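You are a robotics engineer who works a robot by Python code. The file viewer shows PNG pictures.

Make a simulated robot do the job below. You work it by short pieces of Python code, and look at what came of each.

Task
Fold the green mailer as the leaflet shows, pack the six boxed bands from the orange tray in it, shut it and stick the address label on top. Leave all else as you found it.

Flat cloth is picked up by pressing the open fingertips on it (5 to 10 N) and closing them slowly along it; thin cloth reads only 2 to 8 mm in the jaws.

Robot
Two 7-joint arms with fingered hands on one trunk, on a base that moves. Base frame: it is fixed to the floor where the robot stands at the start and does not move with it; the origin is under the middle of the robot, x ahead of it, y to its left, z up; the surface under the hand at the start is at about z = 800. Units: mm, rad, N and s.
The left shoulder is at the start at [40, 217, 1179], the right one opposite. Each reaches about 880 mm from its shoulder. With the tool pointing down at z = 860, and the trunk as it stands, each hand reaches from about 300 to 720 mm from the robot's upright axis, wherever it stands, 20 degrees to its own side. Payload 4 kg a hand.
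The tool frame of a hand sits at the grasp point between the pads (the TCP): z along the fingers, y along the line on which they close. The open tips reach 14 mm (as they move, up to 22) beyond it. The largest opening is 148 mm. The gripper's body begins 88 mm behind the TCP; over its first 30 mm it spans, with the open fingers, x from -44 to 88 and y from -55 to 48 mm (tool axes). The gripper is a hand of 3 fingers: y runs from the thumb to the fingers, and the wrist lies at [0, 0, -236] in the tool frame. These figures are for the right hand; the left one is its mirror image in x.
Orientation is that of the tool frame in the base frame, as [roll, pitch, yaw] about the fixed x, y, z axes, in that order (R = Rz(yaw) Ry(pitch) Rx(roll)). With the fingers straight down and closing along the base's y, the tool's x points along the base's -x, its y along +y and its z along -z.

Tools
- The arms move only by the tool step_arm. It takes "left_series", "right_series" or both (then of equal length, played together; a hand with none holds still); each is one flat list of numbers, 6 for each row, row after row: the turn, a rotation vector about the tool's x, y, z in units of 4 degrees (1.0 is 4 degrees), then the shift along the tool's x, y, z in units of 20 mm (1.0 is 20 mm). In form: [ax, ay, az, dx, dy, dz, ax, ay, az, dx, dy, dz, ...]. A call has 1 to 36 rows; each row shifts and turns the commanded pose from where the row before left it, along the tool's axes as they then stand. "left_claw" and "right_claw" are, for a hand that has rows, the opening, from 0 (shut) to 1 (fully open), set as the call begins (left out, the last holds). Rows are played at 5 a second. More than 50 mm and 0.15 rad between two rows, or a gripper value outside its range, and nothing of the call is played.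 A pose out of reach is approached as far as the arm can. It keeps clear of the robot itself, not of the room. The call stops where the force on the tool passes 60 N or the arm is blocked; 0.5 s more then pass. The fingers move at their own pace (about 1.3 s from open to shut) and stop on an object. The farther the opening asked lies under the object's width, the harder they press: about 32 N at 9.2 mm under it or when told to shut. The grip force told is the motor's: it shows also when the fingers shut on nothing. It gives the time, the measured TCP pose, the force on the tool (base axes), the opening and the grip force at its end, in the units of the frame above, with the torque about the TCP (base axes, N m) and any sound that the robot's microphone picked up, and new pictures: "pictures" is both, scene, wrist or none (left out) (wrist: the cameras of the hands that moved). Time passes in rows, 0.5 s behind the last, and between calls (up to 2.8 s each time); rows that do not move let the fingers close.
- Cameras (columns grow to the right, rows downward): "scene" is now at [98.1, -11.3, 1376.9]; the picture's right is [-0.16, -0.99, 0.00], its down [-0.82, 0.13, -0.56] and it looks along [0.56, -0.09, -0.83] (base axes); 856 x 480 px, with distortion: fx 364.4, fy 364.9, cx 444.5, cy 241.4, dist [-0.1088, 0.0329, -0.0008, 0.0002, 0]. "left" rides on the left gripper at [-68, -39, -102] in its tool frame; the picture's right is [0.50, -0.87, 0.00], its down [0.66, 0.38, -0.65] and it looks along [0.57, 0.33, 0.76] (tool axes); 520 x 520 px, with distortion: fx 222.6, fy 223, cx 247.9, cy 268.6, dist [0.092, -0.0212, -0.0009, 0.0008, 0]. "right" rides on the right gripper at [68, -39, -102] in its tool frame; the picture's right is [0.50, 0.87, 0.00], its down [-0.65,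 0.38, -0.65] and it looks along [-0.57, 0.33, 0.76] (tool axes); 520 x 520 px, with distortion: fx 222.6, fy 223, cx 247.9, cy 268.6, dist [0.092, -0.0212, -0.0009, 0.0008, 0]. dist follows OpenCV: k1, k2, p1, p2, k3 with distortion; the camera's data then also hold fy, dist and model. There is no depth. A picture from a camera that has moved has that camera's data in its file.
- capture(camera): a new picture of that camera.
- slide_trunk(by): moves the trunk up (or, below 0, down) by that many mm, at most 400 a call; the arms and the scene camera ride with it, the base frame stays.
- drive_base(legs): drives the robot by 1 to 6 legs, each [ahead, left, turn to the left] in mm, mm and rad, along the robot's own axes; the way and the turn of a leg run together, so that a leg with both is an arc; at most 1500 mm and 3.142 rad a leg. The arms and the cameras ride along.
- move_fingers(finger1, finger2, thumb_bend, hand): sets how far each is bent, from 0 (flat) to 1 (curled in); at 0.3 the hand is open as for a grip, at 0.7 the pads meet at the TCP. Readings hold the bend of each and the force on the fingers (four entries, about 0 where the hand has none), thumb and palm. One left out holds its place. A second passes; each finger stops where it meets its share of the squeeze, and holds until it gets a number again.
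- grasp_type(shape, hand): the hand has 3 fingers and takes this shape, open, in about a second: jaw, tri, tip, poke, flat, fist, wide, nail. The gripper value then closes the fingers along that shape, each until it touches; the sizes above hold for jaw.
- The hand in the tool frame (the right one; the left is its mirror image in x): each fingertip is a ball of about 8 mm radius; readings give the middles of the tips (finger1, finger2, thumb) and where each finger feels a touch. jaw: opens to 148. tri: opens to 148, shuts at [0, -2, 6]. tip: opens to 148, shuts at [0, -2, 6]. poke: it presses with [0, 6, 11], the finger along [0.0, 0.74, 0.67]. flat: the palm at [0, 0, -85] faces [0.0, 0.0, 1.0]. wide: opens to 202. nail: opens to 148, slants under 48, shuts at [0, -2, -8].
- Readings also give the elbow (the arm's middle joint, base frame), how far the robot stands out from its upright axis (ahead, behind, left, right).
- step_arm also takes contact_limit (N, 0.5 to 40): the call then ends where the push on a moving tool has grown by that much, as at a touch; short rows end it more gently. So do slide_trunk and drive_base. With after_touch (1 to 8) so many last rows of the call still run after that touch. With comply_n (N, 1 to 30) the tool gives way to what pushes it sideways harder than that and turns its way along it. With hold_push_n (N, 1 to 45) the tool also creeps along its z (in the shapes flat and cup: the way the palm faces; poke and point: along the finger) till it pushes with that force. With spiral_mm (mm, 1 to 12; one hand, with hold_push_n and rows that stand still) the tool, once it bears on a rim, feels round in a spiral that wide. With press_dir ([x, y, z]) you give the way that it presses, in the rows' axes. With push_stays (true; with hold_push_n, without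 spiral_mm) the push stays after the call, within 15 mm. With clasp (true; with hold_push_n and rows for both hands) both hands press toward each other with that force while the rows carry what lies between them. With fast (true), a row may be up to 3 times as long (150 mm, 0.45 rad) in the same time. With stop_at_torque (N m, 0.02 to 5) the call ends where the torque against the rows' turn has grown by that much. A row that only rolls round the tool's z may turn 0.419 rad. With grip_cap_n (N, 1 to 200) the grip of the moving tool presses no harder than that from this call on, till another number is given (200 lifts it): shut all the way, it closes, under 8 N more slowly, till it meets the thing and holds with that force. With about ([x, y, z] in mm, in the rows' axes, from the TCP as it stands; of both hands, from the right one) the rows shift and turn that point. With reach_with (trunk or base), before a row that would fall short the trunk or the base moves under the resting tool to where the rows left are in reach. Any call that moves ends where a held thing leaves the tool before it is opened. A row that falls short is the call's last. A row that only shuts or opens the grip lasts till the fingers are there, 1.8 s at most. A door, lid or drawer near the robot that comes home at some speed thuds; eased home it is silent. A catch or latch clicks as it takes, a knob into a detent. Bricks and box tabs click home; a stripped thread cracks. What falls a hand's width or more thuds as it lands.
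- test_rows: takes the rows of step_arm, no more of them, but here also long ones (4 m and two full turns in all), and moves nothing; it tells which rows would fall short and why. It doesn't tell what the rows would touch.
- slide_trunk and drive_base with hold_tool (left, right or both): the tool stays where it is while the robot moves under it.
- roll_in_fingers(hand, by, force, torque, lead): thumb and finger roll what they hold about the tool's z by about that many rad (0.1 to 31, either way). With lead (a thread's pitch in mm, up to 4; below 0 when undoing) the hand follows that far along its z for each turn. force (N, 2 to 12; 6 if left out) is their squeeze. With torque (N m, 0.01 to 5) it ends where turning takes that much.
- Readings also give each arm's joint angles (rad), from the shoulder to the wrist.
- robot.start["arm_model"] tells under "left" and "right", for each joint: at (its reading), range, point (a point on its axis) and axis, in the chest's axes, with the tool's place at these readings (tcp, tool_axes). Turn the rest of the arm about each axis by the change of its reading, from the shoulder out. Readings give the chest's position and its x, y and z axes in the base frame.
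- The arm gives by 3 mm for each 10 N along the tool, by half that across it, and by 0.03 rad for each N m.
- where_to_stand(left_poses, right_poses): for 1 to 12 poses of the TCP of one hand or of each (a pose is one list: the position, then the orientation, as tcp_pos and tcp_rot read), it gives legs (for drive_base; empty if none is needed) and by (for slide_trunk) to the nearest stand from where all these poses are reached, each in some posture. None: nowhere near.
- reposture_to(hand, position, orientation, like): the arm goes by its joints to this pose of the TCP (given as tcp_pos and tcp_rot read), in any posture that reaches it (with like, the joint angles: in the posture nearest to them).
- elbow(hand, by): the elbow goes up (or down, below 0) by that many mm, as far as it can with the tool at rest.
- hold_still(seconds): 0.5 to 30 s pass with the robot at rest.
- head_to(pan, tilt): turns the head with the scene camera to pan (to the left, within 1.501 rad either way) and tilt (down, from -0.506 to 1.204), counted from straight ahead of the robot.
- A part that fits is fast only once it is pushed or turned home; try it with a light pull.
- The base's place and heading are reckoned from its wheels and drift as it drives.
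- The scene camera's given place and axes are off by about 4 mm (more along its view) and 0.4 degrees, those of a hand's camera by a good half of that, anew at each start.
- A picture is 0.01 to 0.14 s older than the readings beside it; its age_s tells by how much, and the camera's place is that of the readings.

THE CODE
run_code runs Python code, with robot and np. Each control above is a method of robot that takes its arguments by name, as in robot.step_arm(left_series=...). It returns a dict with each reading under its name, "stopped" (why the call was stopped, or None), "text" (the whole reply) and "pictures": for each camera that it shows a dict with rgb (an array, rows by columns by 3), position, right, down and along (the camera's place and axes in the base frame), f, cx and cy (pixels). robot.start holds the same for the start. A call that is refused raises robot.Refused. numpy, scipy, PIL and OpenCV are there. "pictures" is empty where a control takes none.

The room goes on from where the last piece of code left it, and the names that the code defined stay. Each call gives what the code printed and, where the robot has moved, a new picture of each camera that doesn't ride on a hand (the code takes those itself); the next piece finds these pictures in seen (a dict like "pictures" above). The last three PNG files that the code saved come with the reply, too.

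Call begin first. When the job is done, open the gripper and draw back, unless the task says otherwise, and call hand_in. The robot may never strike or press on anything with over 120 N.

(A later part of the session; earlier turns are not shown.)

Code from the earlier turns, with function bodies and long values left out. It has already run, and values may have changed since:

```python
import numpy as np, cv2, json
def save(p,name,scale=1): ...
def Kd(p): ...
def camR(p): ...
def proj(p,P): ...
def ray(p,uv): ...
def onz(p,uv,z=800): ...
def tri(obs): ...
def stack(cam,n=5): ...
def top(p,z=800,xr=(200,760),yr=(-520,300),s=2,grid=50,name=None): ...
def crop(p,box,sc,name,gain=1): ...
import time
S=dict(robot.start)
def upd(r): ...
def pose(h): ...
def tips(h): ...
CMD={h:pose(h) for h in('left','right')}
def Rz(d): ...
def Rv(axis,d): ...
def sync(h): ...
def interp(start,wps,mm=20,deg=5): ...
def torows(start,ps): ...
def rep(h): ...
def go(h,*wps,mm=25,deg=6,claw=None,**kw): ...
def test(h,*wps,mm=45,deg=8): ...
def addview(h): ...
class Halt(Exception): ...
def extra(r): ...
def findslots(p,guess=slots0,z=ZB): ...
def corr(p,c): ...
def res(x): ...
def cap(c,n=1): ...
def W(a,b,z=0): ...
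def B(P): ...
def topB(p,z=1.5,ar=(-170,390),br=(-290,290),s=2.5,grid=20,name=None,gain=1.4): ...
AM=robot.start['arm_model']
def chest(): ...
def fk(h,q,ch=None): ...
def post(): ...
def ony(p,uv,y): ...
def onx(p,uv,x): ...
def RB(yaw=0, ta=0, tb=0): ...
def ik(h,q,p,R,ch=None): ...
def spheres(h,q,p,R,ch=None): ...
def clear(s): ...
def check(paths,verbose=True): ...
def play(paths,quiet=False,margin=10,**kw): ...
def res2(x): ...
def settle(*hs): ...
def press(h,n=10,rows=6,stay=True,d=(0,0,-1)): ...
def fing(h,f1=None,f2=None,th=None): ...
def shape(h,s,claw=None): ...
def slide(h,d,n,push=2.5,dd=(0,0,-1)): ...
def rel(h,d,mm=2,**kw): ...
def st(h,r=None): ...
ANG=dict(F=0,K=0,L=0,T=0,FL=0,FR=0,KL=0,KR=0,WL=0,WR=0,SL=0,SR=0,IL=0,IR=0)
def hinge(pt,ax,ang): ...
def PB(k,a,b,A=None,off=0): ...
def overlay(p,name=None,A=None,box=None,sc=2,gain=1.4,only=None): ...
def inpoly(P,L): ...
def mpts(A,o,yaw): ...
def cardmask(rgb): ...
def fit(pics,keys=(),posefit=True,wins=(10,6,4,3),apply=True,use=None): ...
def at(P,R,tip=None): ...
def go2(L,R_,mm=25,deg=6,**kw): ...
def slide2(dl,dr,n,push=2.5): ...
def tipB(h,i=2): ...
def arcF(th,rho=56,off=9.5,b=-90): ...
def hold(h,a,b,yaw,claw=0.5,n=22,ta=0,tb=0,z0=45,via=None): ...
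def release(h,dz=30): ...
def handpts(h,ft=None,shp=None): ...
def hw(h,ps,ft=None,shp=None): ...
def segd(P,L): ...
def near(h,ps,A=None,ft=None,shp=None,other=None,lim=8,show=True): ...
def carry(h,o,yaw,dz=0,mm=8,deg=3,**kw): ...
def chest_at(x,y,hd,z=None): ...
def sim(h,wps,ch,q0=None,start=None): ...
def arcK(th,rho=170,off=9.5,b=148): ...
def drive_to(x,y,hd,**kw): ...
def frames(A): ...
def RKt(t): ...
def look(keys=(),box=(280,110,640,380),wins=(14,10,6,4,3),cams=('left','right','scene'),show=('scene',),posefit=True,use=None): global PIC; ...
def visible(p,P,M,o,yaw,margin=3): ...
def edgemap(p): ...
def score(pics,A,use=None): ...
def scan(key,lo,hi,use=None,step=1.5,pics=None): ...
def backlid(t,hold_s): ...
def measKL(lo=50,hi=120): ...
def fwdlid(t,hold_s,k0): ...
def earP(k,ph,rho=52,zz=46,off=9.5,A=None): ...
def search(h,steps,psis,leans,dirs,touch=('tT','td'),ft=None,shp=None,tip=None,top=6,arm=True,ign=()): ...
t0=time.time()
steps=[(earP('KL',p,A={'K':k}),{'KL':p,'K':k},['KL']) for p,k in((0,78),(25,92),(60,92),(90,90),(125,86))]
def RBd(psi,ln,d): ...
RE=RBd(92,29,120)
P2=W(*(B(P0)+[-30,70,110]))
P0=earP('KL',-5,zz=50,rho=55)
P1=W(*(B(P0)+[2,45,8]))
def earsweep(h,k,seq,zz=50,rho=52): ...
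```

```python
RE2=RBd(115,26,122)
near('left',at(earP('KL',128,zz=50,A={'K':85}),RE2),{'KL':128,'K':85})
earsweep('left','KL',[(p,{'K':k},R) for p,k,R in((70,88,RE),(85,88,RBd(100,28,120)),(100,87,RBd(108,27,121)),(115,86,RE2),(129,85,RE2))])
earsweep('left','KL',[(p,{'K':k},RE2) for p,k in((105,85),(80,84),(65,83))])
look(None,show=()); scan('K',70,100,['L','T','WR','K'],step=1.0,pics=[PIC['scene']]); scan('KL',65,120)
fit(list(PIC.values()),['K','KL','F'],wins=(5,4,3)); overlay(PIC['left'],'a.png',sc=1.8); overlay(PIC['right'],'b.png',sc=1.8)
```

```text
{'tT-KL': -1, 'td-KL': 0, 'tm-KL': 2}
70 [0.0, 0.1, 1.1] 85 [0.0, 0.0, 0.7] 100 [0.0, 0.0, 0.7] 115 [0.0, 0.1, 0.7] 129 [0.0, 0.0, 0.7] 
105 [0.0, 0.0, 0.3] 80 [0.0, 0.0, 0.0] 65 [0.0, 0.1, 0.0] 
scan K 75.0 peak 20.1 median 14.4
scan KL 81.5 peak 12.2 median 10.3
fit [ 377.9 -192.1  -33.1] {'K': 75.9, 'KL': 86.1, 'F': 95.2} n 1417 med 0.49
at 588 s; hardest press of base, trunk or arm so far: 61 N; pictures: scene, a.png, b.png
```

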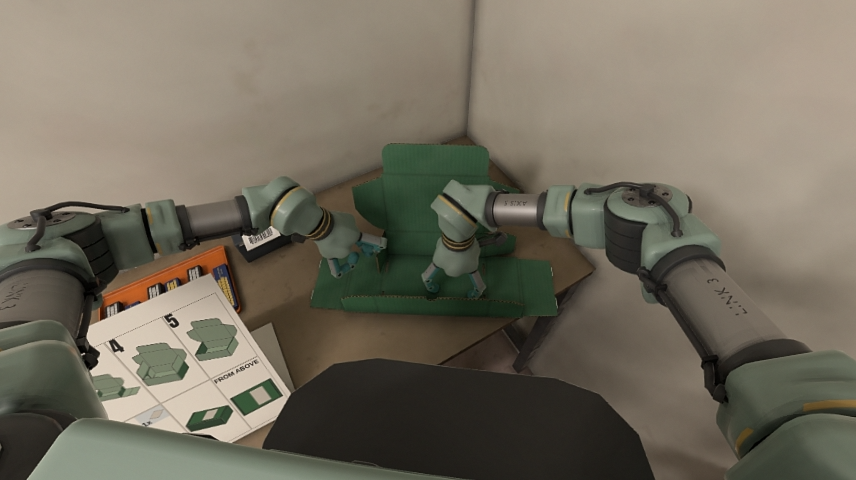

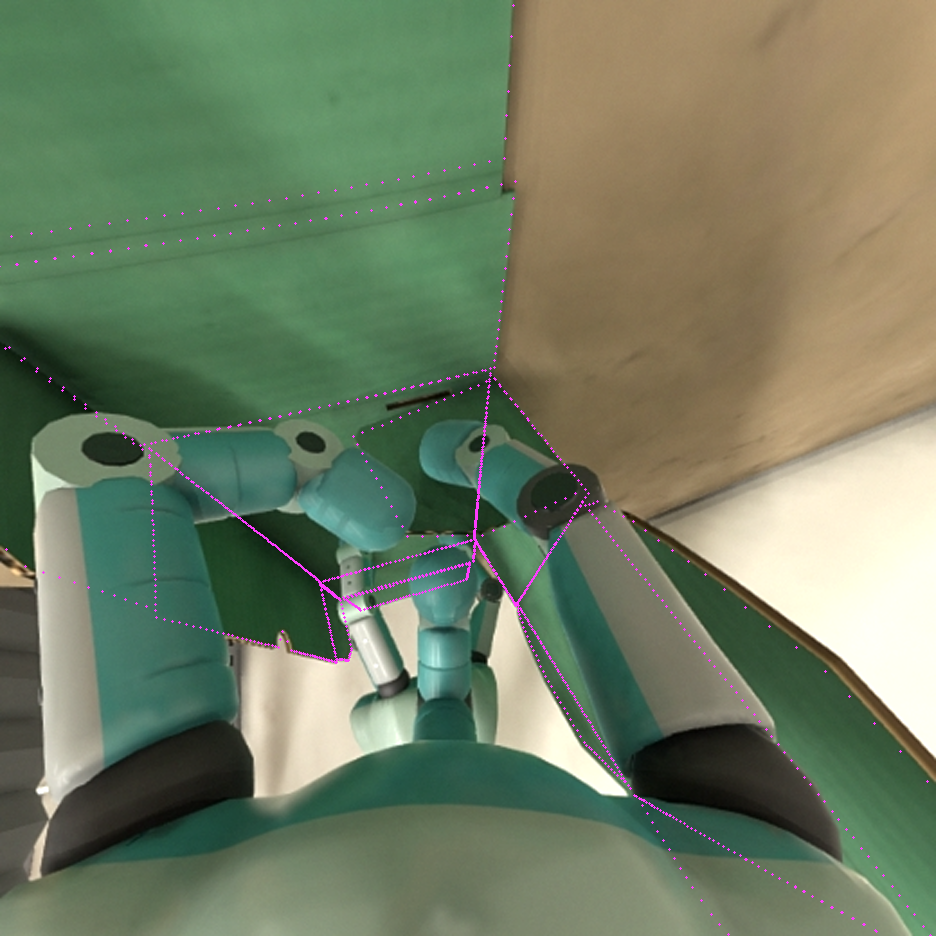

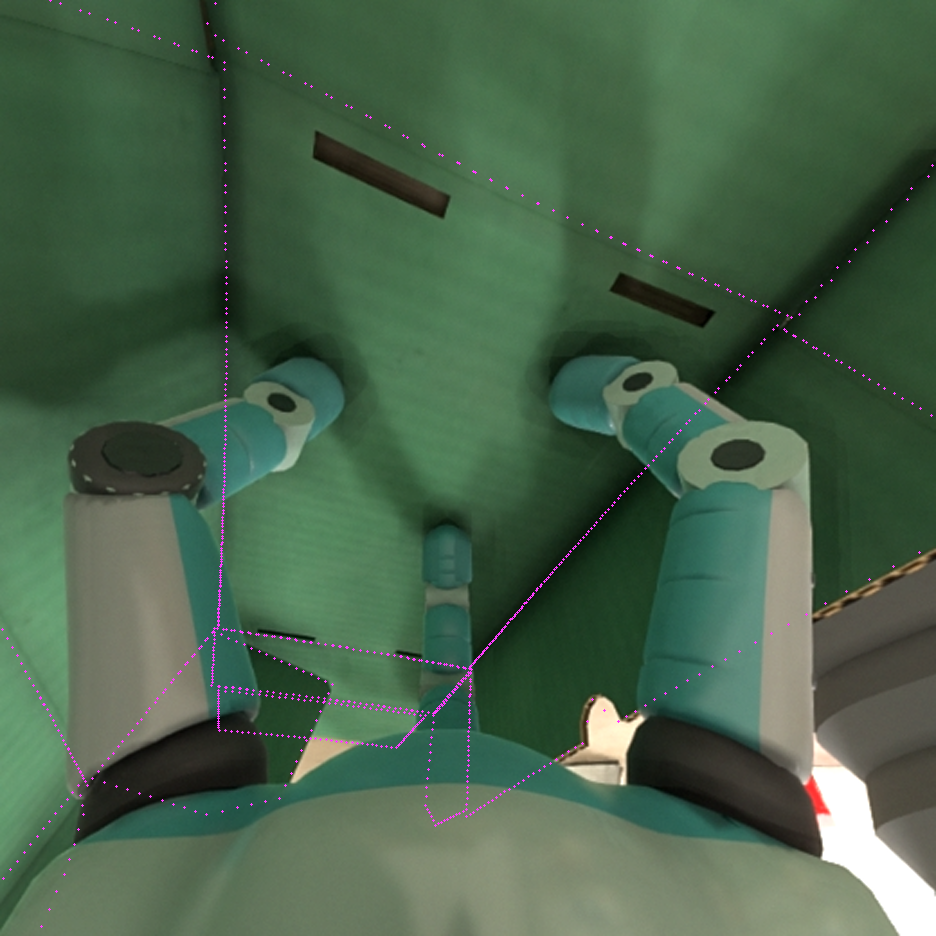

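```python
steps=[(earP('FL',p,rho=50,zz=54),{'FL':p},['FL']) for p in(0,30,60,90,128)]
search('left',steps,range(120,211,15),[0,10],[45,90,135,180])
```

```text
7 psi 165 lean 10 dir 45 1m-FL {'leaf': 28}
5 psi 150 lean 10 dir 45 1m-F {'leaf': 32}
4 psi 120 lean 10 dir 45 td-FL {'leaf': 36}
3 psi 180 lean 0 dir 0 1m-FL {'leaf': 13}
3 psi 135 lean 10 dir 45 1m-FL {'leaf': 35}
2 psi 120 lean 0 dir 0 1m-FL {'leaf': 32}
at 588 s; hardest press of base, trunk or arm so far: 61 N; pictures: none, as the robot has not moved
```

```python
RE=RBd(160,10,45)
P0=earP('FL',-8,rho=50,zz=54)
wp=[at(W(20,185,75),RE2),at(W(-20,190,110),RE),at(W(-92,170,105),RE),at(P0,RE)]
for w in interp(CMD['left'],wp,35,20): near('left',w)
go('left',*wp,mm=15,deg=6); 
earsweep('left','FL',[(p,{'F':f},RE) for p,f in((10,98),(25,98),(40,96),(55,94),(70,93),(85,93),(100,93),(115,93),(132,93))],zz=54,rho=50)
earsweep('left','FL',[(p,{'F':93},RE) for p in(105,80,65)],zz=54,rho=50)
rel('left',(0,0,45),mm=10)
look(None,show=()); scan('F',80,105,['F','FR'],step=1.0); scan('FL',65,120); scan('KL',65,120)
fit(list(PIC.values()),['K','KL','F','FL'],wins=(5,4,3)); overlay(PIC['left'],'a.png',sc=1.8); overlay(PIC['scene'],'c.png',box=(280,110,640,380),sc=3.3)
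```

```text
{}
{}
{}
{}
{}
{}
{}
{}
{}
{'td-FL': 3, 'tm-FL': 4, 'tT-FL': 7}
  clear: {'lleaf': (28, 21)}
l t=593.4 p=[395.4 -10.6 860.5] err=[-1.2 -1.8 -0.5] 0.3deg F=[0.2, 0.5, -0.9] ff=[0.0, 0.0, 0.0, 0.0, 0.0, 0.0] w=0.1 elb=[448.5, 258.6, 1184.6]
10 [0.0, 0.0, 1.5] 25 [0.0, 0.1, 4.6] 40 [0.0, 0.0, 7.0] Traceback (most recent call last):
  File "code72", line 7, in <module>
    earsweep('left','FL',[(p,{'F':f},RE) for p,f in((10,98),(25,98),(40,96),(55,94),(70,93),(85,93),(100,93),(115,93),(132,93))],zz=54,rho=50)
    ~~~~~~~~^^^^^^^^^^^^^^^^^^^^^^^^^^^^^^^^^^^^^^^^^^^^^^^^^^^^^^^^^^^^^^^^^^^^^^^^^^^^^^^^^^^^^^^^^^^^^^^^^^^^^^^^^^^^^^^^^^^^^^^^^^^^^^^^^^
  File "code69", line 8, in earsweep
    if np.linalg.norm(S[h+'_ft_force'])>8: raise Halt('force')
                                           ^^^^^^^^^^^^^^^^^^^
Halt: force
at 596 s; hardest press of base, trunk or arm so far: 61 N; pictures: scene
```

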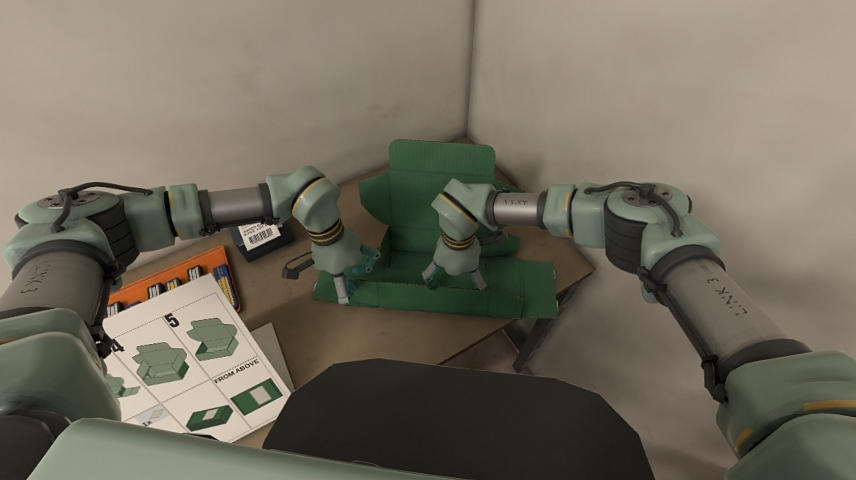

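```python
st('left');st('right'); print(S['left_touch'])
ANG.update(F=115,FL=5)
look(None,show=()); fit(list(PIC.values()),['K','F','FL'],wins=(14,10,6,4))
overlay(PIC['left'],'a.png',sc=2); overlay(PIC['right'],'b.png',sc=2); overlay(PIC['scene'],'c.png',box=(290,200,580,340),sc=5)
```

```text
l tips [[-57.9, 161.6, 92.9], [-27.7, 150.9, 90.4], [-43.7, 161.6, 51.3]] F [-5.1  5.2  4.4]  [0.0, 0.0, 7.0]
r tips [[-26.2, -82.6, 13.9], [-9.8, -5.2, 14.7], [47.5, -54.0, 13.9]] F [ 3.5 -1.5 16.7]  [11.6, 9.3, 0.0]
[None, None, [5.7, -6.4, 8.5]]
fit [ 382.4 -196.1  -36.2] {'K': 77.5, 'F': 111.3, 'FL': -1.7} n 1517 med 0.82
at 596 s; hardest press of base, trunk or arm so far: 61 N; pictures: a.png, b.png, c.png
```

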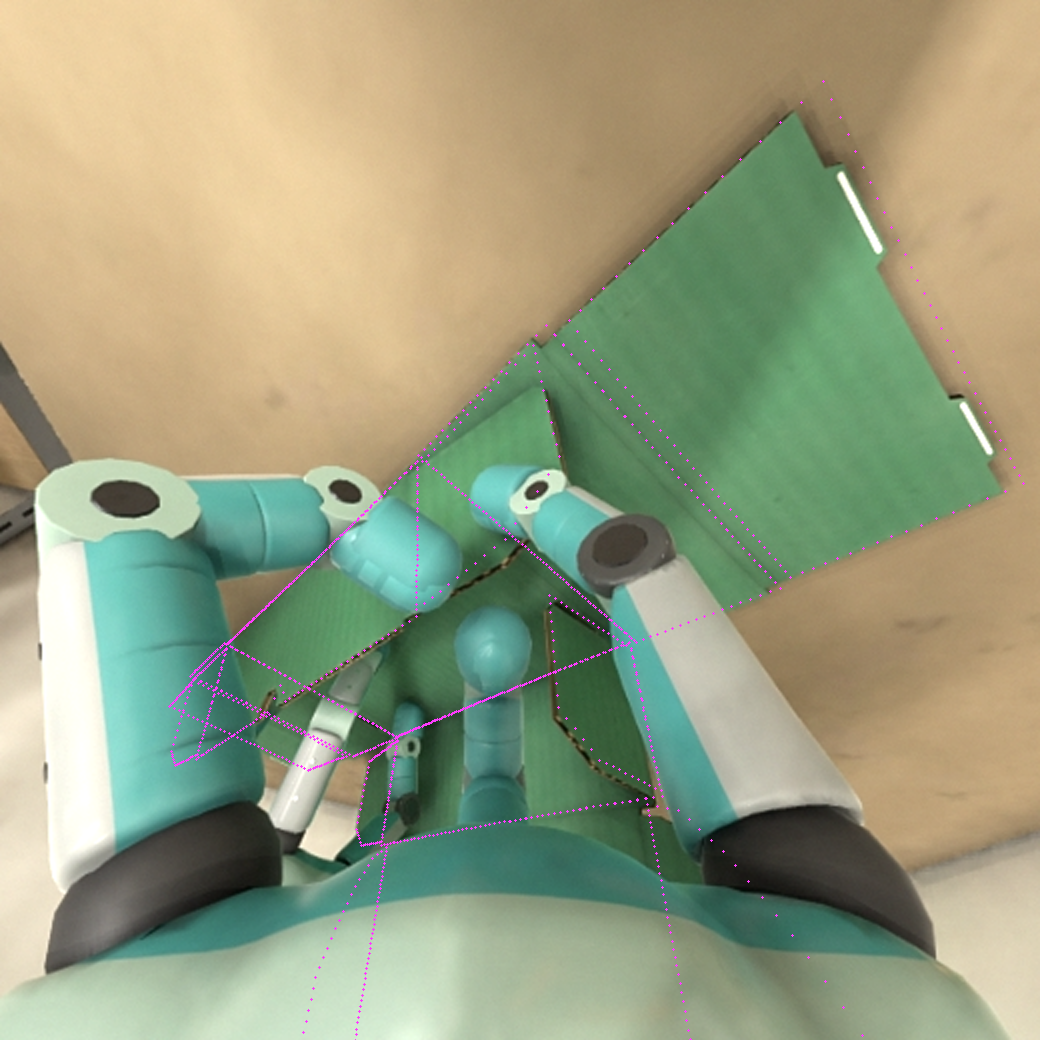

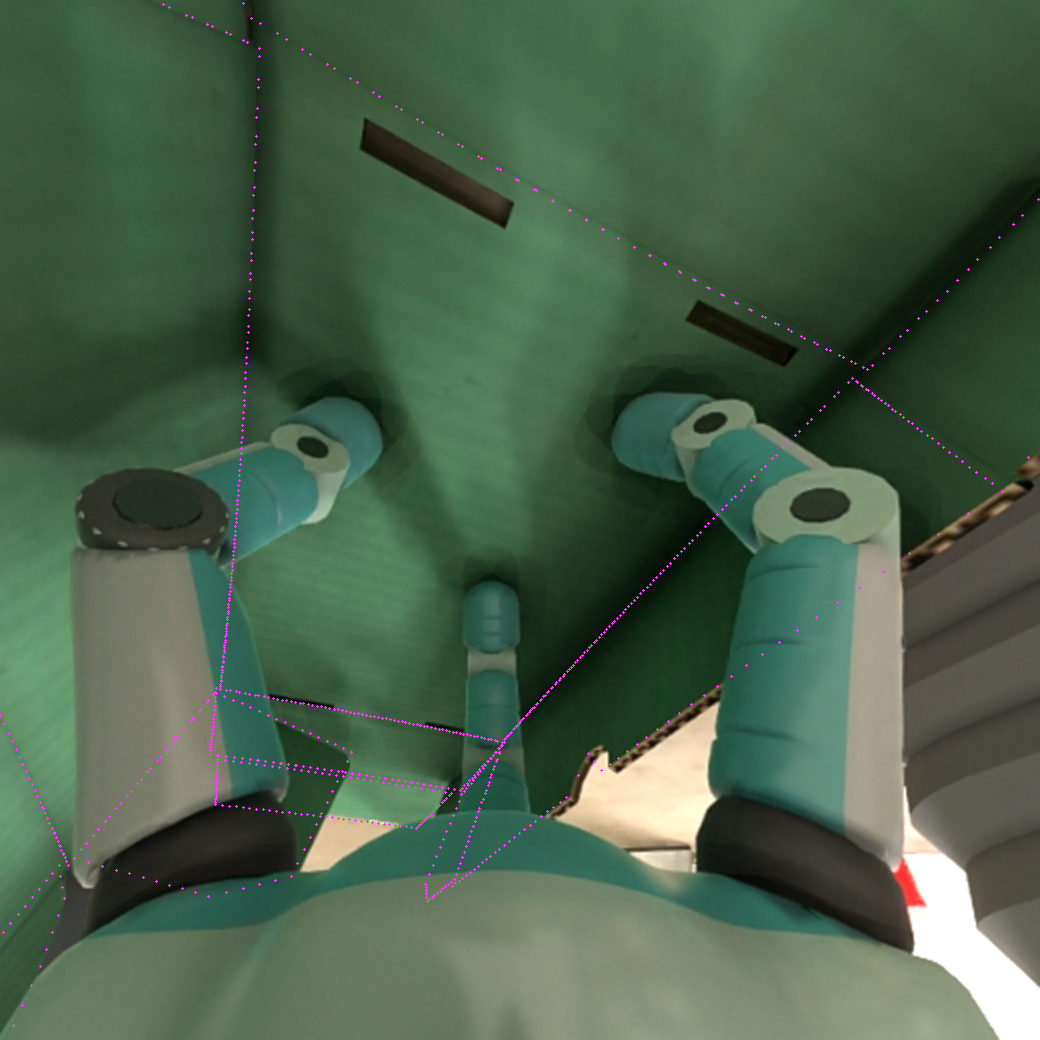

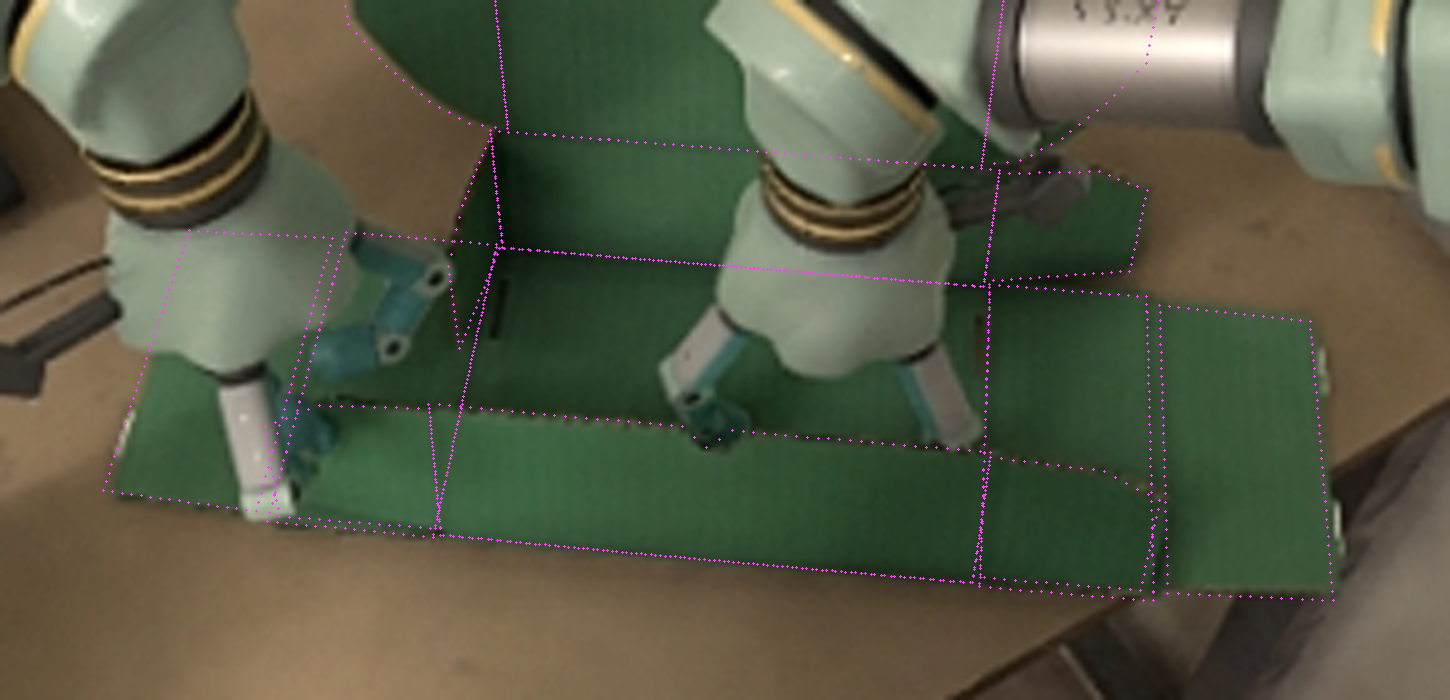

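```python
sync('left'); rel('left',(-30,5,5),mm=5); rel('left',(-20,15,40),mm=10); settle('left')
release('right',22)
ANG.update(F=100,FL=3)
look(None,show=()); scan('F',85,118,['F','FR'],step=1.0); scan('FL',-10,40); fit(list(PIC.values()),['K','F','FL','KL'],wins=(8,5,4,3))
for a0 in(-30,-34,-38): near('right',(W(a0,-20,17),RB(90)),{'F':88})
overlay(PIC['scene'],'c.png',box=(290,200,580,340),sc=5)
```

```text
l tips [[-100.0, 164.1, 97.7], [-69.4, 154.8, 95.4], [-86.6, 163.8, 56.2]] F [-0.7 -0.9 -0.5] None [0.0, 0.0, 0.0]
l tips [[-121.5, 179.6, 137.3], [-90.8, 170.4, 135.1], [-108.1, 179.2, 95.8]] F [-0.5 -1.2  0.2] None [0.0, 0.0, 0.0]
r tips [[-29.6, -83.2, 27.2], [-20.7, -5.1, 27.1], [42.0, -52.3, 27.4]] F [ 0.8 -0.5 -0.8] None [0.0, 0.0, 0.0]
scan F 101.0 peak 35.7 median 29.9
scan FL -4.0 peak 11.0 median 6.8
fit [ 379.6 -198.7  -35.6] {'K': 76.5, 'F': 100.3, 'FL': 0.7, 'KL': 81.8} n 1482 med 0.51
{'tT-base': 1, '1T-base': 1, '2T-base': 1, '2T-table': 3, 'tT-table': 3, '1T-table': 3, '1p-F': 4, '2p-F': 4, '2d-base': 6, '1d-base': 6, '2m-F': 6, '1m-F': 6, 'td-base': 7}
{'1p-F': 0, '2p-F': 0, 'tT-base': 1, '1T-base': 1, '2T-base': 1, '2m-F': 2, '1m-F': 2, '2T-table': 3, 'tT-table': 3, '1T-table': 3, '2d-base': 6, '1d-base': 6, 'td-base': 7, '2d-F': 7, '1d-F': 8}
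{'1p-F': -4, '2p-F': -4, '2m-F': -2, '1m-F': -2, 'tT-base': 1, '1T-base': 1, '2T-base': 1, '2d-F': 3, '2T-table': 3, 'tT-table': 3, '1T-table': 3, '1d-F': 4, '1T-F': 5, '2T-F': 5, '2d-base': 6, '1d-base': 6, 'td-base': 7}
at 602 s; hardest press of base, trunk or arm so far: 61 N; pictures: scene, c.png
```

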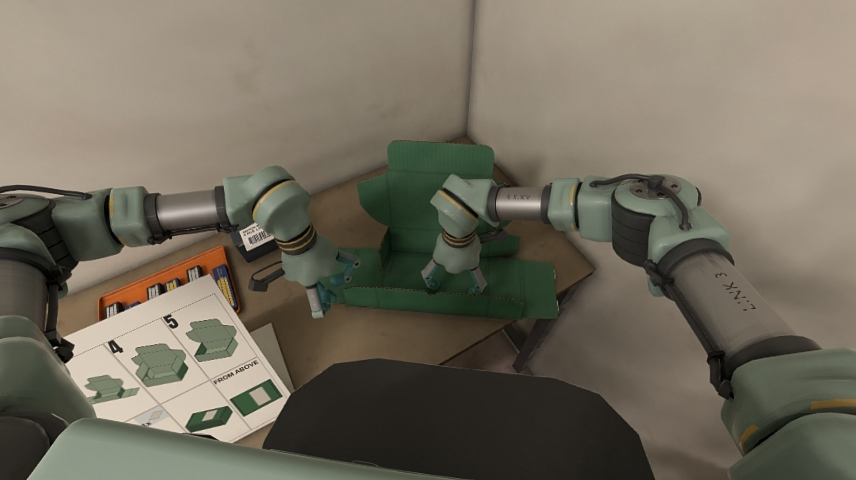

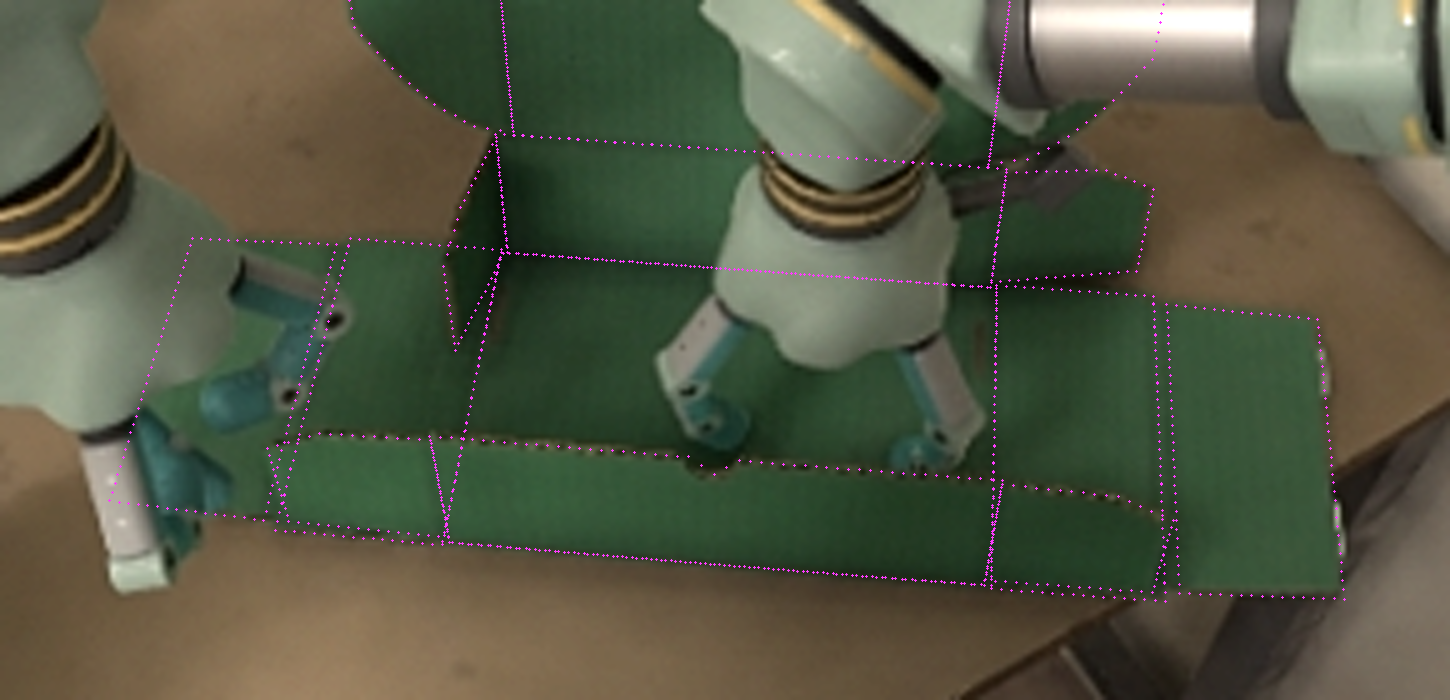

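```python
hold('right',-8,-55,90,claw=0.5,n=18,z0=32)
RI=RB(90,0,8)
def inF(t,rho=60,b=88): return arcF(t,rho,off=-10.5,b=b)
wp=[at(W(-90,130,110),RB(130,0,8)),at(W(-45,88,105),RI),at(inF(108),RI)]
for w in interp(CMD['left'],wp,40,25): near('left',w)
for t in (85,70,60): near('left',at(inF(t),RI),{'F':t})
go('left',*wp,mm=15,deg=7)
def measF():
    look(None,show=()); scan('F',60,110,['F','FR'],step=1.0); fit(list(PIC.values()),['K','F','FL','KL'],wins=(5,4,3))
def pullF(t,hs=0):
    for x in list(np.arange(95,t,-10))+[t]:
        r=go('left',at(inF(x),RI),mm=6,quiet=True); print(x,r['left_finger forces'][4],end=' ')
    if hs: r=upd(robot.hold_still(seconds=hs)); print(r['left_finger forces'][4])
    go('left',at(inF(90),RI),at(inF(108),RI),mm=8,quiet=True); measF()
pullF(68)
```

```text
>> stopped in row 6 (right hand): the force on the tool changed by as much as was asked; the commanded pose now lies on the row's line, as far along as the tool got
r t=607.7 p=[ 340.3 -237.3  818.7] err=[-0.9  1.2  1.5] 0.5deg F=[-0.3, -2.3, 17.4] ff=[10.6, 7.7, 0.0, 0.0, 0.0, 0.0] w=73.9 elb=[119.6, -358.3, 1177.5]
r tips [[-31.8, -92.9, 12.8], [-31.0, -16.5, 13.0], [35.5, -54.6, 13.2]] F [ 1.1 -2.  17.4] [[39.6, 21.7, 14.8], [-38.4, 20.6, 14.9], None] [10.6, 7.7, 0.0]
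{}
{}
{}
{}
{}
{'1m-FL': 0, '1d-F': 3, '1m-F': 3, '1d-FL': 4, '2m-F': 6}
{'tT-F': 3, '1m-FL': 7, 'td-F': 8, '1m-F': 8}
{'tT-F': 3, 'td-F': 8}
{'tT-F': 3, 'td-F': 8}
l t=612.1 p=[ 398.9 -102.9  860.9] err=[ 3.1 -1.6  0.9] 0.3deg F=[0.6, 0.9, -0.1] ff=[0.1, 0.1, 0.0, 0.0, 0.0, 0.0] w=0.1 elb=[461.4, 180.6, 1200.8]
95 0.1 85 0.6 75 1.1 68 1.5 scan F 89.0 peak 33.8 median 28.7
fit [ 378.7 -198.5  -35.4] {'K': 76.0, 'F': 88.8, 'FL': 1.9, 'KL': 83.5} n 1185 med 0.5
at 617 s; hardest press of base, trunk or arm so far: 61 N; pictures: scene
```

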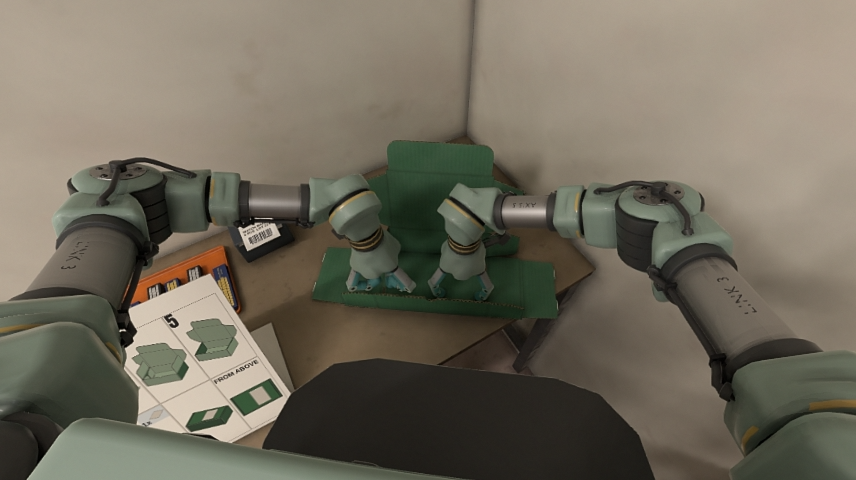

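```python
pullF(62)
rel('left',(0,10,50),mm=10)
go('left',at(W(-95,172,105),RBd(160,10,45)),mm=15,deg=7)
release('right',20)
for a0 in(-34,-36): near('right',(W(a0,-30,17),RB(90)),{'F':86})
```

```text
95 0.1 85 0.6 75 1.1 65 1.7 62 1.7 scan F 82.0 peak 34.5 median 29.0
fit [ 379.3 -197.7  -35.4] {'K': 76.0, 'F': 84.9, 'FL': 2.0, 'KL': 83.2} n 1213 med 0.48
l tips [[-53.9, 119.8, 141.4], [-54.0, 88.0, 145.9], [-43.3, 98.5, 104.6]] F [-0.9  0.2  0.4] None [0.0, 0.0, 0.0]
l t=628.2 p=[405.6   1.8 909.3] err=[ 1.2  2.8 -0.4] 0.3deg F=[0.2, -1.0, 1.1] ff=[0.0, 0.0, 0.1, 0.0, 0.0, 0.0] w=0.1 elb=[454.5, 278.4, 1213.9]
r tips [[-31.0, -94.8, 24.7], [-30.2, -18.3, 23.8], [37.0, -56.7, 25.2]] F [ 0.8 -0.9  0.2] None [0.1, 0.0, 0.0]
{'2T-base': 0, 'tT-base': 1, '1T-base': 1, '1p-F': 2, '2T-table': 2, '2p-F': 3, 'tT-table': 3, '1T-table': 3, '1m-F': 4, '2d-base': 5, '2m-F': 5, 'td-base': 7, '1d-base': 7, '2d-table': 7}
{'2T-base': 0, '1p-F': 0, 'tT-base': 1, '1T-base': 1, '2p-F': 1, '1m-F': 2, '2T-table': 2, '2m-F': 3, 'tT-table': 3, '1T-table': 3, '2d-base': 5, '1d-F': 6, 'td-base': 7, '1d-base': 7, '1T-F': 7, '2d-F': 7, '2d-table': 7}
at 630 s; hardest press of base, trunk or arm so far: 61 N; pictures: scene
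```

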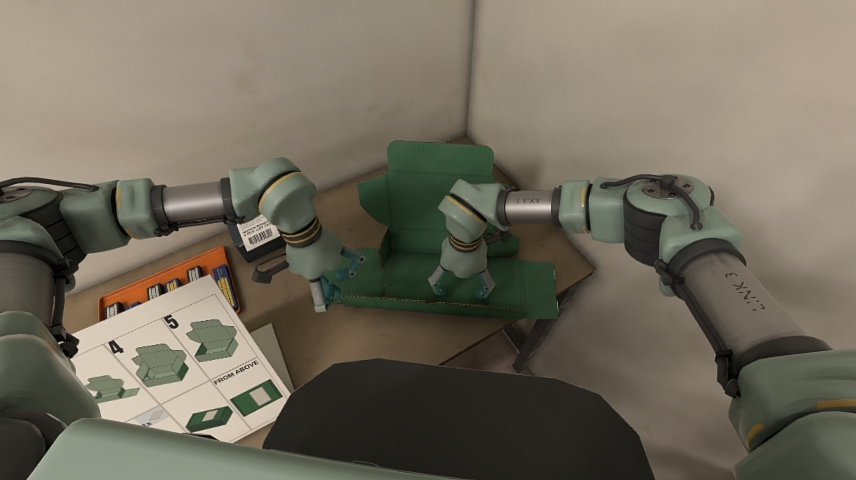

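```python
ANG['F']=84
hold('right',-35,-30,90,claw=0.5,n=18,z0=30)
look(['F','K'],wins=(5,4,3),show=())
RE=RBd(160,10,45)
go('left',at(earP('FL',-8,rho=50,zz=54),RE),mm=8,quiet=True)
earsweep('left','FL',[(p,{'F':87},RE) for p in(10,25,40,55,70,85,100,115,133)],zz=54,rho=50)
earsweep('left','FL',[(p,{'F':87},RE) for p in(105,80,65)],zz=54,rho=50)
rel('left',(0,0,45),mm=10)
look(None,show=()); scan('F',75,105,['F','FR'],step=1.0); scan('FL',65,120); scan('KL',65,120)
fit(list(PIC.values()),['K','KL','F','FL'],wins=(5,4,3)); overlay(PIC['left'],'a.png',sc=1.8); overlay(PIC['scene'],'c.png',box=(290,200,580,340),sc=5)
```

```text
>> stopped in row 6 (right hand): the force on the tool changed by as much as was asked; the commanded pose now lies on the row's line, as far along as the tool got
r t=635.5 p=[ 333.6 -200.4  817.7] err=[-0.9  1.4 -1.1] 0.6deg F=[-2.4, -1.2, 19.1] ff=[8.0, 9.0, 0.0, 0.0, 1.1, 0.1] w=74.1 elb=[126.1, -349.1, 1177.5]
r tips [[-58.2, -67.8, 12.8], [-58.4, 8.7, 11.4], [9.3, -28.8, 12.2]] F [-1.3 -2.4 19.1] [[40.0, 22.0, 15.3], [-39.2, 21.2, 14.7], [-1.1, -48.8, 14.0]] [8.0, 9.0, 1.1]
fit [ 379.7 -199.4  -35.7] {'F': 84.1, 'K': 76.2} n 1391 med 0.53
10 [0.0, 0.0, 0.6] 25 [0.0, 0.0, 1.1] 40 [0.1, 0.1, 1.2] 55 [0.0, 0.0, 1.0] 70 [0.0, 0.0, 1.0] 85 [0.0, 0.0, 1.0] 100 [0.0, 0.0, 0.9] 115 [0.0, 0.0, 0.7] 133 [0.0, 0.0, 1.1] 
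105 [0.0, 0.0, 0.4] 80 [0.0, 0.0, 0.0] 65 [0.1, 0.0, 0.0] 
l tips [[-49.7, 148.1, 143.7], [-19.7, 136.9, 141.5], [-36.1, 147.3, 102.2]] F [-0.5  0.2  0.1] None [0.1, 0.0, 0.0]
scan F 85.0 peak 32.6 median 29.8
scan FL 83.0 peak 11.3 median 9.5
scan KL 78.5 peak 6.8 median 5.5
fit [ 379.8 -198.6  -35.7] {'K': 76.3, 'KL': 84.1, 'F': 83.9, 'FL': 83.2} n 1358 med 0.5
at 651 s; hardest press of base, trunk or arm so far: 61 N; pictures: scene, a.png, c.png
```

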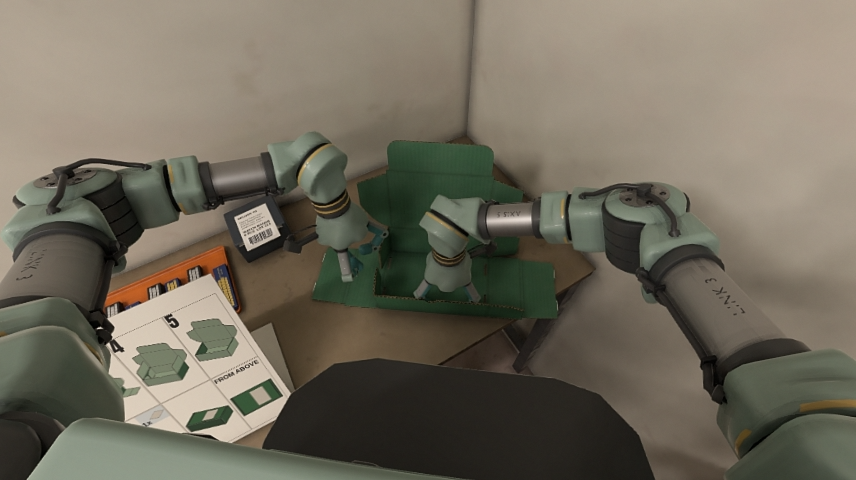

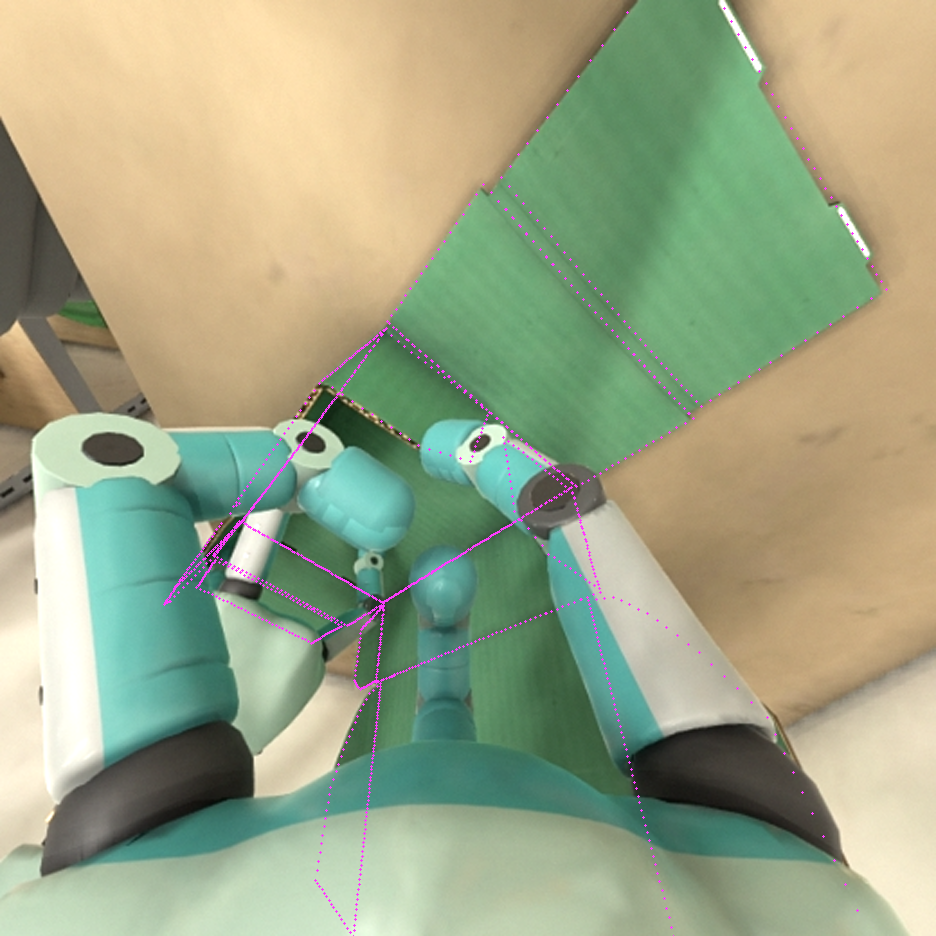

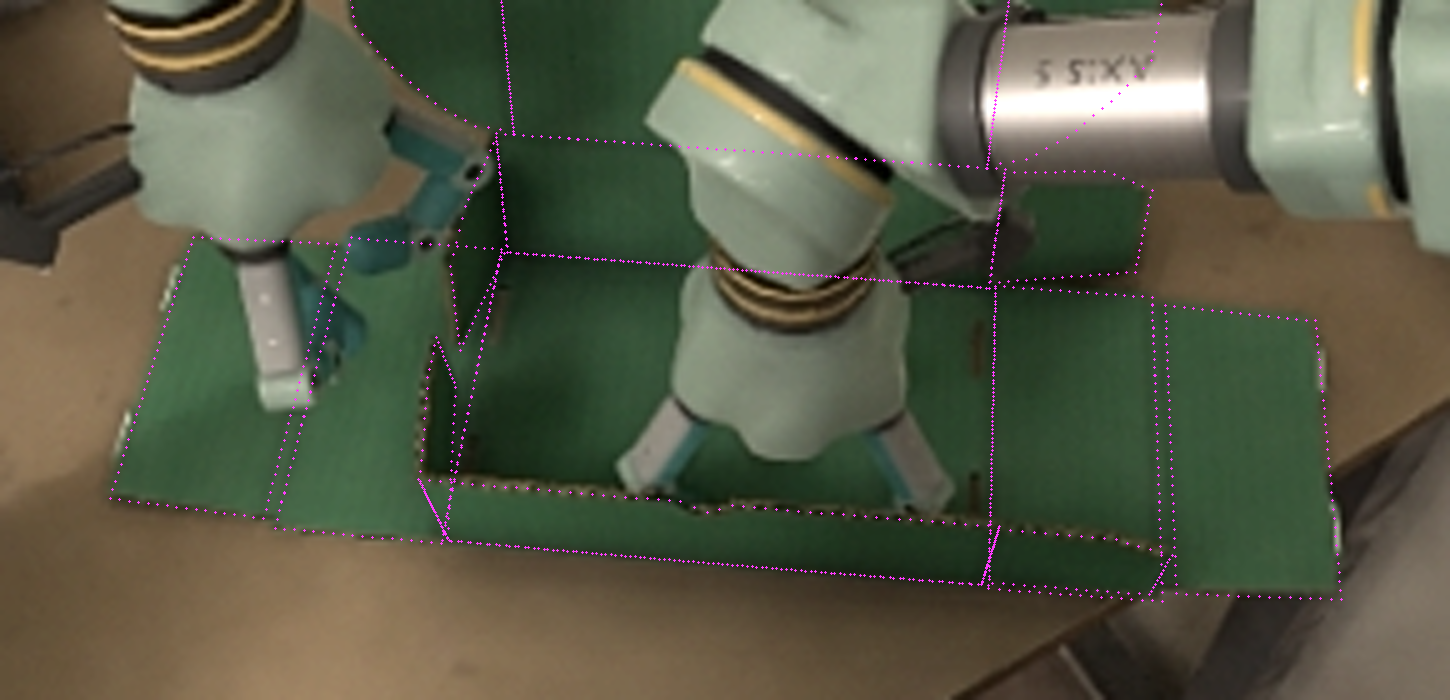

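```python
release('right',25)
go('right',(W(-20,-40,125),RB(90)),mm=12)
go('right',(W(-20,-175,125),RB(70)),mm=15)
shape('right','poke')
go('left',(W(-25,70,130),RB(110)),mm=15,deg=7)
shape('left','jaw',0.5); settle()
go('left',(W(-25,25,115),RB(90)),(W(-28,25,60),RB(90)),mm=15)
hold('left',-35,25,90,claw=0.5,n=18,z0=32)
look(['F','K','KR'],wins=(6,4,3),show=())
RE=RBd(88,29,-120);RE2=RBd(65,26,-122)
P0=earP('KR',-17,zz=50,rho=55); P1=W(*(B(P0)+[2,-45,8])); P2=W(*(B(P0)+[-40,-60,80]))
wp=[at(P2,RE),at(P1,RE),at(P0,RE),at(earP('KR',60,zz=50),RE),at(earP('KR',130,zz=50),RE2)]
for w in interp(CMD['right'],wp[:3],45,20): near('right',w)
test('right',*wp); o=check({'right':interp(CMD['right'],wp)}); post()
```

```text
r tips [[-58.0, -69.2, 28.6], [-58.4, 8.4, 29.0], [9.3, -29.7, 28.3]] F [-0.5 -0.6  0.1] None [0.0, 0.1, 0.1]
r t=655.6 p=[ 340.3 -217.1  926.1] err=[0.1 2.3 1.1] 0.2deg F=[0.0, -0.5, 0.3] ff=[0.0, 0.0, 0.0, 0.0, 0.1, 0.0] w=74.0 elb=[127.6, -380.4, 1248.8]
  clear: {'rrwall': (17, 8)}
r t=657.9 p=[ 261.  -326.6  924.1] err=[-0.4  2.3 -0.9] 0.1deg F=[0.5, 0.0, -0.6] ff=[0.0, 0.0, 0.1, 0.1, 0.1, 0.0] w=74.0 elb=[31.3, -463.6, 1252.4]
right [[15.3, 9.1, -31.6], [-15.2, 8.2, -29.6], [0.0, 2.9, 6.0]]
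l t=662.1 p=[ 401.2 -125.3  930.3] err=[0.8 1.9 0.3] 0.2deg F=[1.0, 0.6, -0.8] ff=[0.0, 0.0, 0.1, 0.1, 0.1, 0.0] w=0.1 elb=[465.2, 134.6, 1241.8]
left [[-39.0, 22.2, 6.0], [38.6, 22.3, 5.2], [-0.2, -45.0, 5.6]]
l t=668.5 p=[ 371.3 -163.2  860.9] err=[-0.4 -1.3  0.9] 0.6deg F=[0.2, -0.2, -0.6] ff=[0.0, 0.0, 0.0, 0.0, 0.0, 0.1] w=73.6 elb=[445.4, 88.6, 1199.7]
  >> stopped in row 8 (left hand): the force on the tool changed by as much as was asked; the commanded pose now lies on the row's line, as far along as the tool got
l t=675.0 p=[ 364.9 -161.1  817.2] err=[-0.8 -0.7 -1.2] 0.2deg F=[0.2, 2.1, 19.5] ff=[11.5, 9.0, 0.0, 0.0, 0.0, 0.1] w=73.5 elb=[431.2, 83.8, 1170.5]
l tips [[-57.2, 60.1, 11.4], [-55.9, -16.8, 10.9], [11.0, 22.0, 11.4]] F [-1.1  1.8 19.5] [[-40.6, 22.4, 14.9], [39.7, 20.7, 15.5], None] [11.5, 9.0, 0.0]
fit [ 381.5 -196.9  -35.5] {'F': 86.3, 'K': 76.3, 'KR': -11.1} n 1220 med 0.5
{}
{}
{}
{}
{}
{'tT-KR': 6}
{'2m-WR': 4, '2m-KR': 5, '2d-KR': 7, '2d-WR': 8}
TEST 14 every row is in reach
right fingertips at the last pose, as now bent (base frame): [[334.0, -299.0, 888.0], [358.0, -284.0, 902.0], [367.0, -294.0, 861.0]]
  clear: {'rrwall': (-22, 11)}
left [364.9, -161.1, 817.2] elb [431.2, 83.8, 1170.5] [1.201, 0.393, -1.838, 1.576, -2.337, 1.401, 0.937]
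right [258.9, -327.2, 924.6] elb [31.1, -461.8, 1251.0] [1.443, 0.45, -1.85, 1.724, -2.18, 1.496, 1.201]
[537.0, 276.0, 402.0, 420.0] [-473.0, 32.0] [-53.5, 39.8, -0.658]
at 675 s; hardest press of base, trunk or arm so far: 61 N; pictures: scene
```

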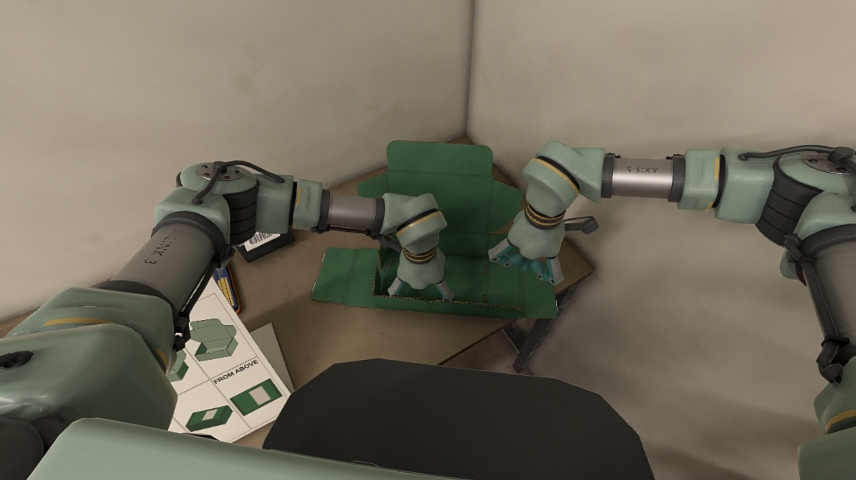

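```python
def elbow_up(h,q,p,R,ch,dz=200):
    q=np.array(q,float); z0=fk(h,q,ch)[2][3][2]; rg=np.array(AM[h]['range'])
    for i in range(40):
        p0,R0,pts,ax=fk(h,q,ch); J=np.vstack([np.cross(ax,p0-pts).T/300,ax.T]); n=np.linalg.svd(J)[2][-1]
        if fk(h,q+n*.01,ch)[2][3][2]<pts[3][2]: n=-n
        q2,e=ik(h,q+n*.06,p,R,ch)
        if (q2>rg[:,1]-.14).any() or (q2<rg[:,0]+.14).any() or pts[3][2]-z0>dz: break
        q=q2
    return q
def sim2(h,wps,ch,up=200):
    _,q=sim(h,[CMD[h]],ch); q=elbow_up(h,q,*CMD[h],ch,up); return sim(h,wps,ch,q0=q)[0]
wpS=[at(W(-50,-290,60),RB(0)),at(W(-50,-285,-12),RB(0)),at(W(-50,-250,-12),RB(0)),at(W(-50,-220,90),RB(0)),at(W(-40,-125,135),RB(0))]
for x,y,hd in[(-53.5,39.8,-37.7),(-55,90,-38),(-55,120,-38),(-50,100,-48),(-55,120,-28)]:
    ch=chest_at(x,y,hd); print((x,y,hd),sim2('right',wp,ch),sim2('right',wpS,ch),sim2('left',[CMD['left']],ch,50))
```

```text
(-53.5, 39.8, -37.7) {'rwall': (-22, 7), 'ik': (46, 8)} {'rwall': (-5, 8), 'table': (53, 11), 'ik': (47, 0)} {'ik': (48, 0)}
(-55, 90, -38) {'rwall': (-22, 7), 'ik': (46, 8)} {'rwall': (40, 8), 'table': (53, 11), 'ik': (48, 8)} {'ik': (48, 0)}
(-55, 120, -38) {'rwall': (-22, 7), 'ik': (46, 9)} {'rwall': (59, 8), 'table': (53, 11), 'ik': (48, 8)} {'ik': (50, 0)}
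(-50, 100, -48) {'rwall': (-22, 7), 'ik': (49, 10), 'q4': (35, 7)} {'rwall': (66, 8), 'table': (53, 11), 'ik': (48, 8)} {'ik': (48, 0)}
(-55, 120, -28) {'rwall': (-22, 7), 'ik': (49, 4)} {'rwall': (40, 8), 'table': (53, 11), 'ik': (48, 8)} {'ik': (48, 0)}
at 675 s; hardest press of base, trunk or arm so far: 61 N; pictures: none, as the robot has not moved
```

```python
release('left',20)
r=upd(robot.elbow(hand='left',by=60)); extra(r)
drive_to(-55,98,-38,hold_tool='both')
r=upd(robot.elbow(hand='right',by=60)); extra(r); settle(); post()
r=upd(robot.head_to(pan=0.03,tilt=0.95))
look(['F','K','KR'],wins=(8,6,4,3),show=())
hold('left',-35,25,90,claw=0.5,n=18,z0=30)
look(['F','K','KR'],wins=(6,4,3),show=())
RE=RBd(88,29,-120);RE2=RBd(65,26,-122);RE0=RBd(88,19,-120)
P0=earP('KR',-16,zz=50,rho=55); a0=B(P0)[0]
wp=[at(W(35,-200,110),RE0),at(W(60,-202,58),RE0),at(W(a0+2,-200,52),RBd(88,22,-120)),at(P0,RE)]
for w in interp(CMD['right'],wp,25,20): near('right',w)
test('right',*wp); o=check({'right':interp(CMD['right'],wp+[at(earP('KR',60,zz=50),RE),at(earP('KR',130,zz=50),RE2)])})
```

```text
l tips [[-57.2, 59.8, 21.1], [-56.9, -18.1, 21.3], [9.9, 20.8, 22.0]] F [ 0.4  0.1 -0.1] None [0.0, 0.0, 0.1]
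left [364.6, -161.0, 828.9] elb [414.9, 67.8, 1228.4] [1.4, 0.182, -2.133, 1.393, -1.967, 1.126, 1.019]
right [261.7, -329.3, 925.3] elb [9.1, -416.3, 1258.4] [1.452, 0.515, -1.852, 1.606, -2.121, 1.464, 1.023]
[575.0, 276.0, 334.0, 446.0] [-475.0, 30.0] [-52.9, 102.9, -0.654]
left [364.2, -160.9, 828.9] elb [413.7, 63.3, 1227.3] [1.379, 0.175, -2.133, 1.37, -1.972, 1.117, 1.014]
right [261.7, -328.9, 925.4] elb [40.9, -406.0, 1317.7] [1.63, 0.424, -2.189, 1.593, -1.836, 1.143, 1.145]
[575.0, 276.0, 332.0, 424.0] [-484.0, 21.0] [-52.9, 102.9, -0.654]
fit [ 381.2 -197.   -35.6] {'F': 86.7, 'K': 76.3, 'KR': -10.8} n 1187 med 0.48
  >> stopped in row 7 (left hand): the force on the tool changed by as much as was asked; the commanded pose now lies on the row's line, as far along as the tool got
l t=690.2 p=[ 367.6 -155.6  817.6] err=[-0.7  0.8 -2.1] 0.5deg F=[0.6, 3.4, 18.4] ff=[8.2, 10.0, 0.0, 0.0, 0.0, 0.0] w=74.1 elb=[409.9, 67.1, 1221.0]
l tips [[-56.9, 65.0, 11.5], [-57.0, -12.5, 11.7], [9.8, 26.0, 11.7]] F [-1.5  3.1 18.4] [[-39.8, 22.8, 14.9], [40.0, 20.3, 15.2], None] [8.2, 10.0, 0.0]
fit [ 381.6 -197.   -35.6] {'F': 86.3, 'K': 76.1, 'KR': -9.7} n 1219 med 0.48
{}
{}
{}
{}
{}
{}
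{}
{}
{}
{'tT-KR': 6}
{'2m-KR': 5, '2m-WR': 5, '2d-KR': 7}
TEST 9 every row is in reach
right fingertips at the last pose, as now bent (base frame): [[346.0, -407.0, 868.0], [361.0, -383.0, 882.0], [378.0, -393.0, 843.0]]
  clear: {'rrwall': (-12, 11)}
at 690 s; hardest press of base, trunk or arm so far: 61 N; pictures: scene
```

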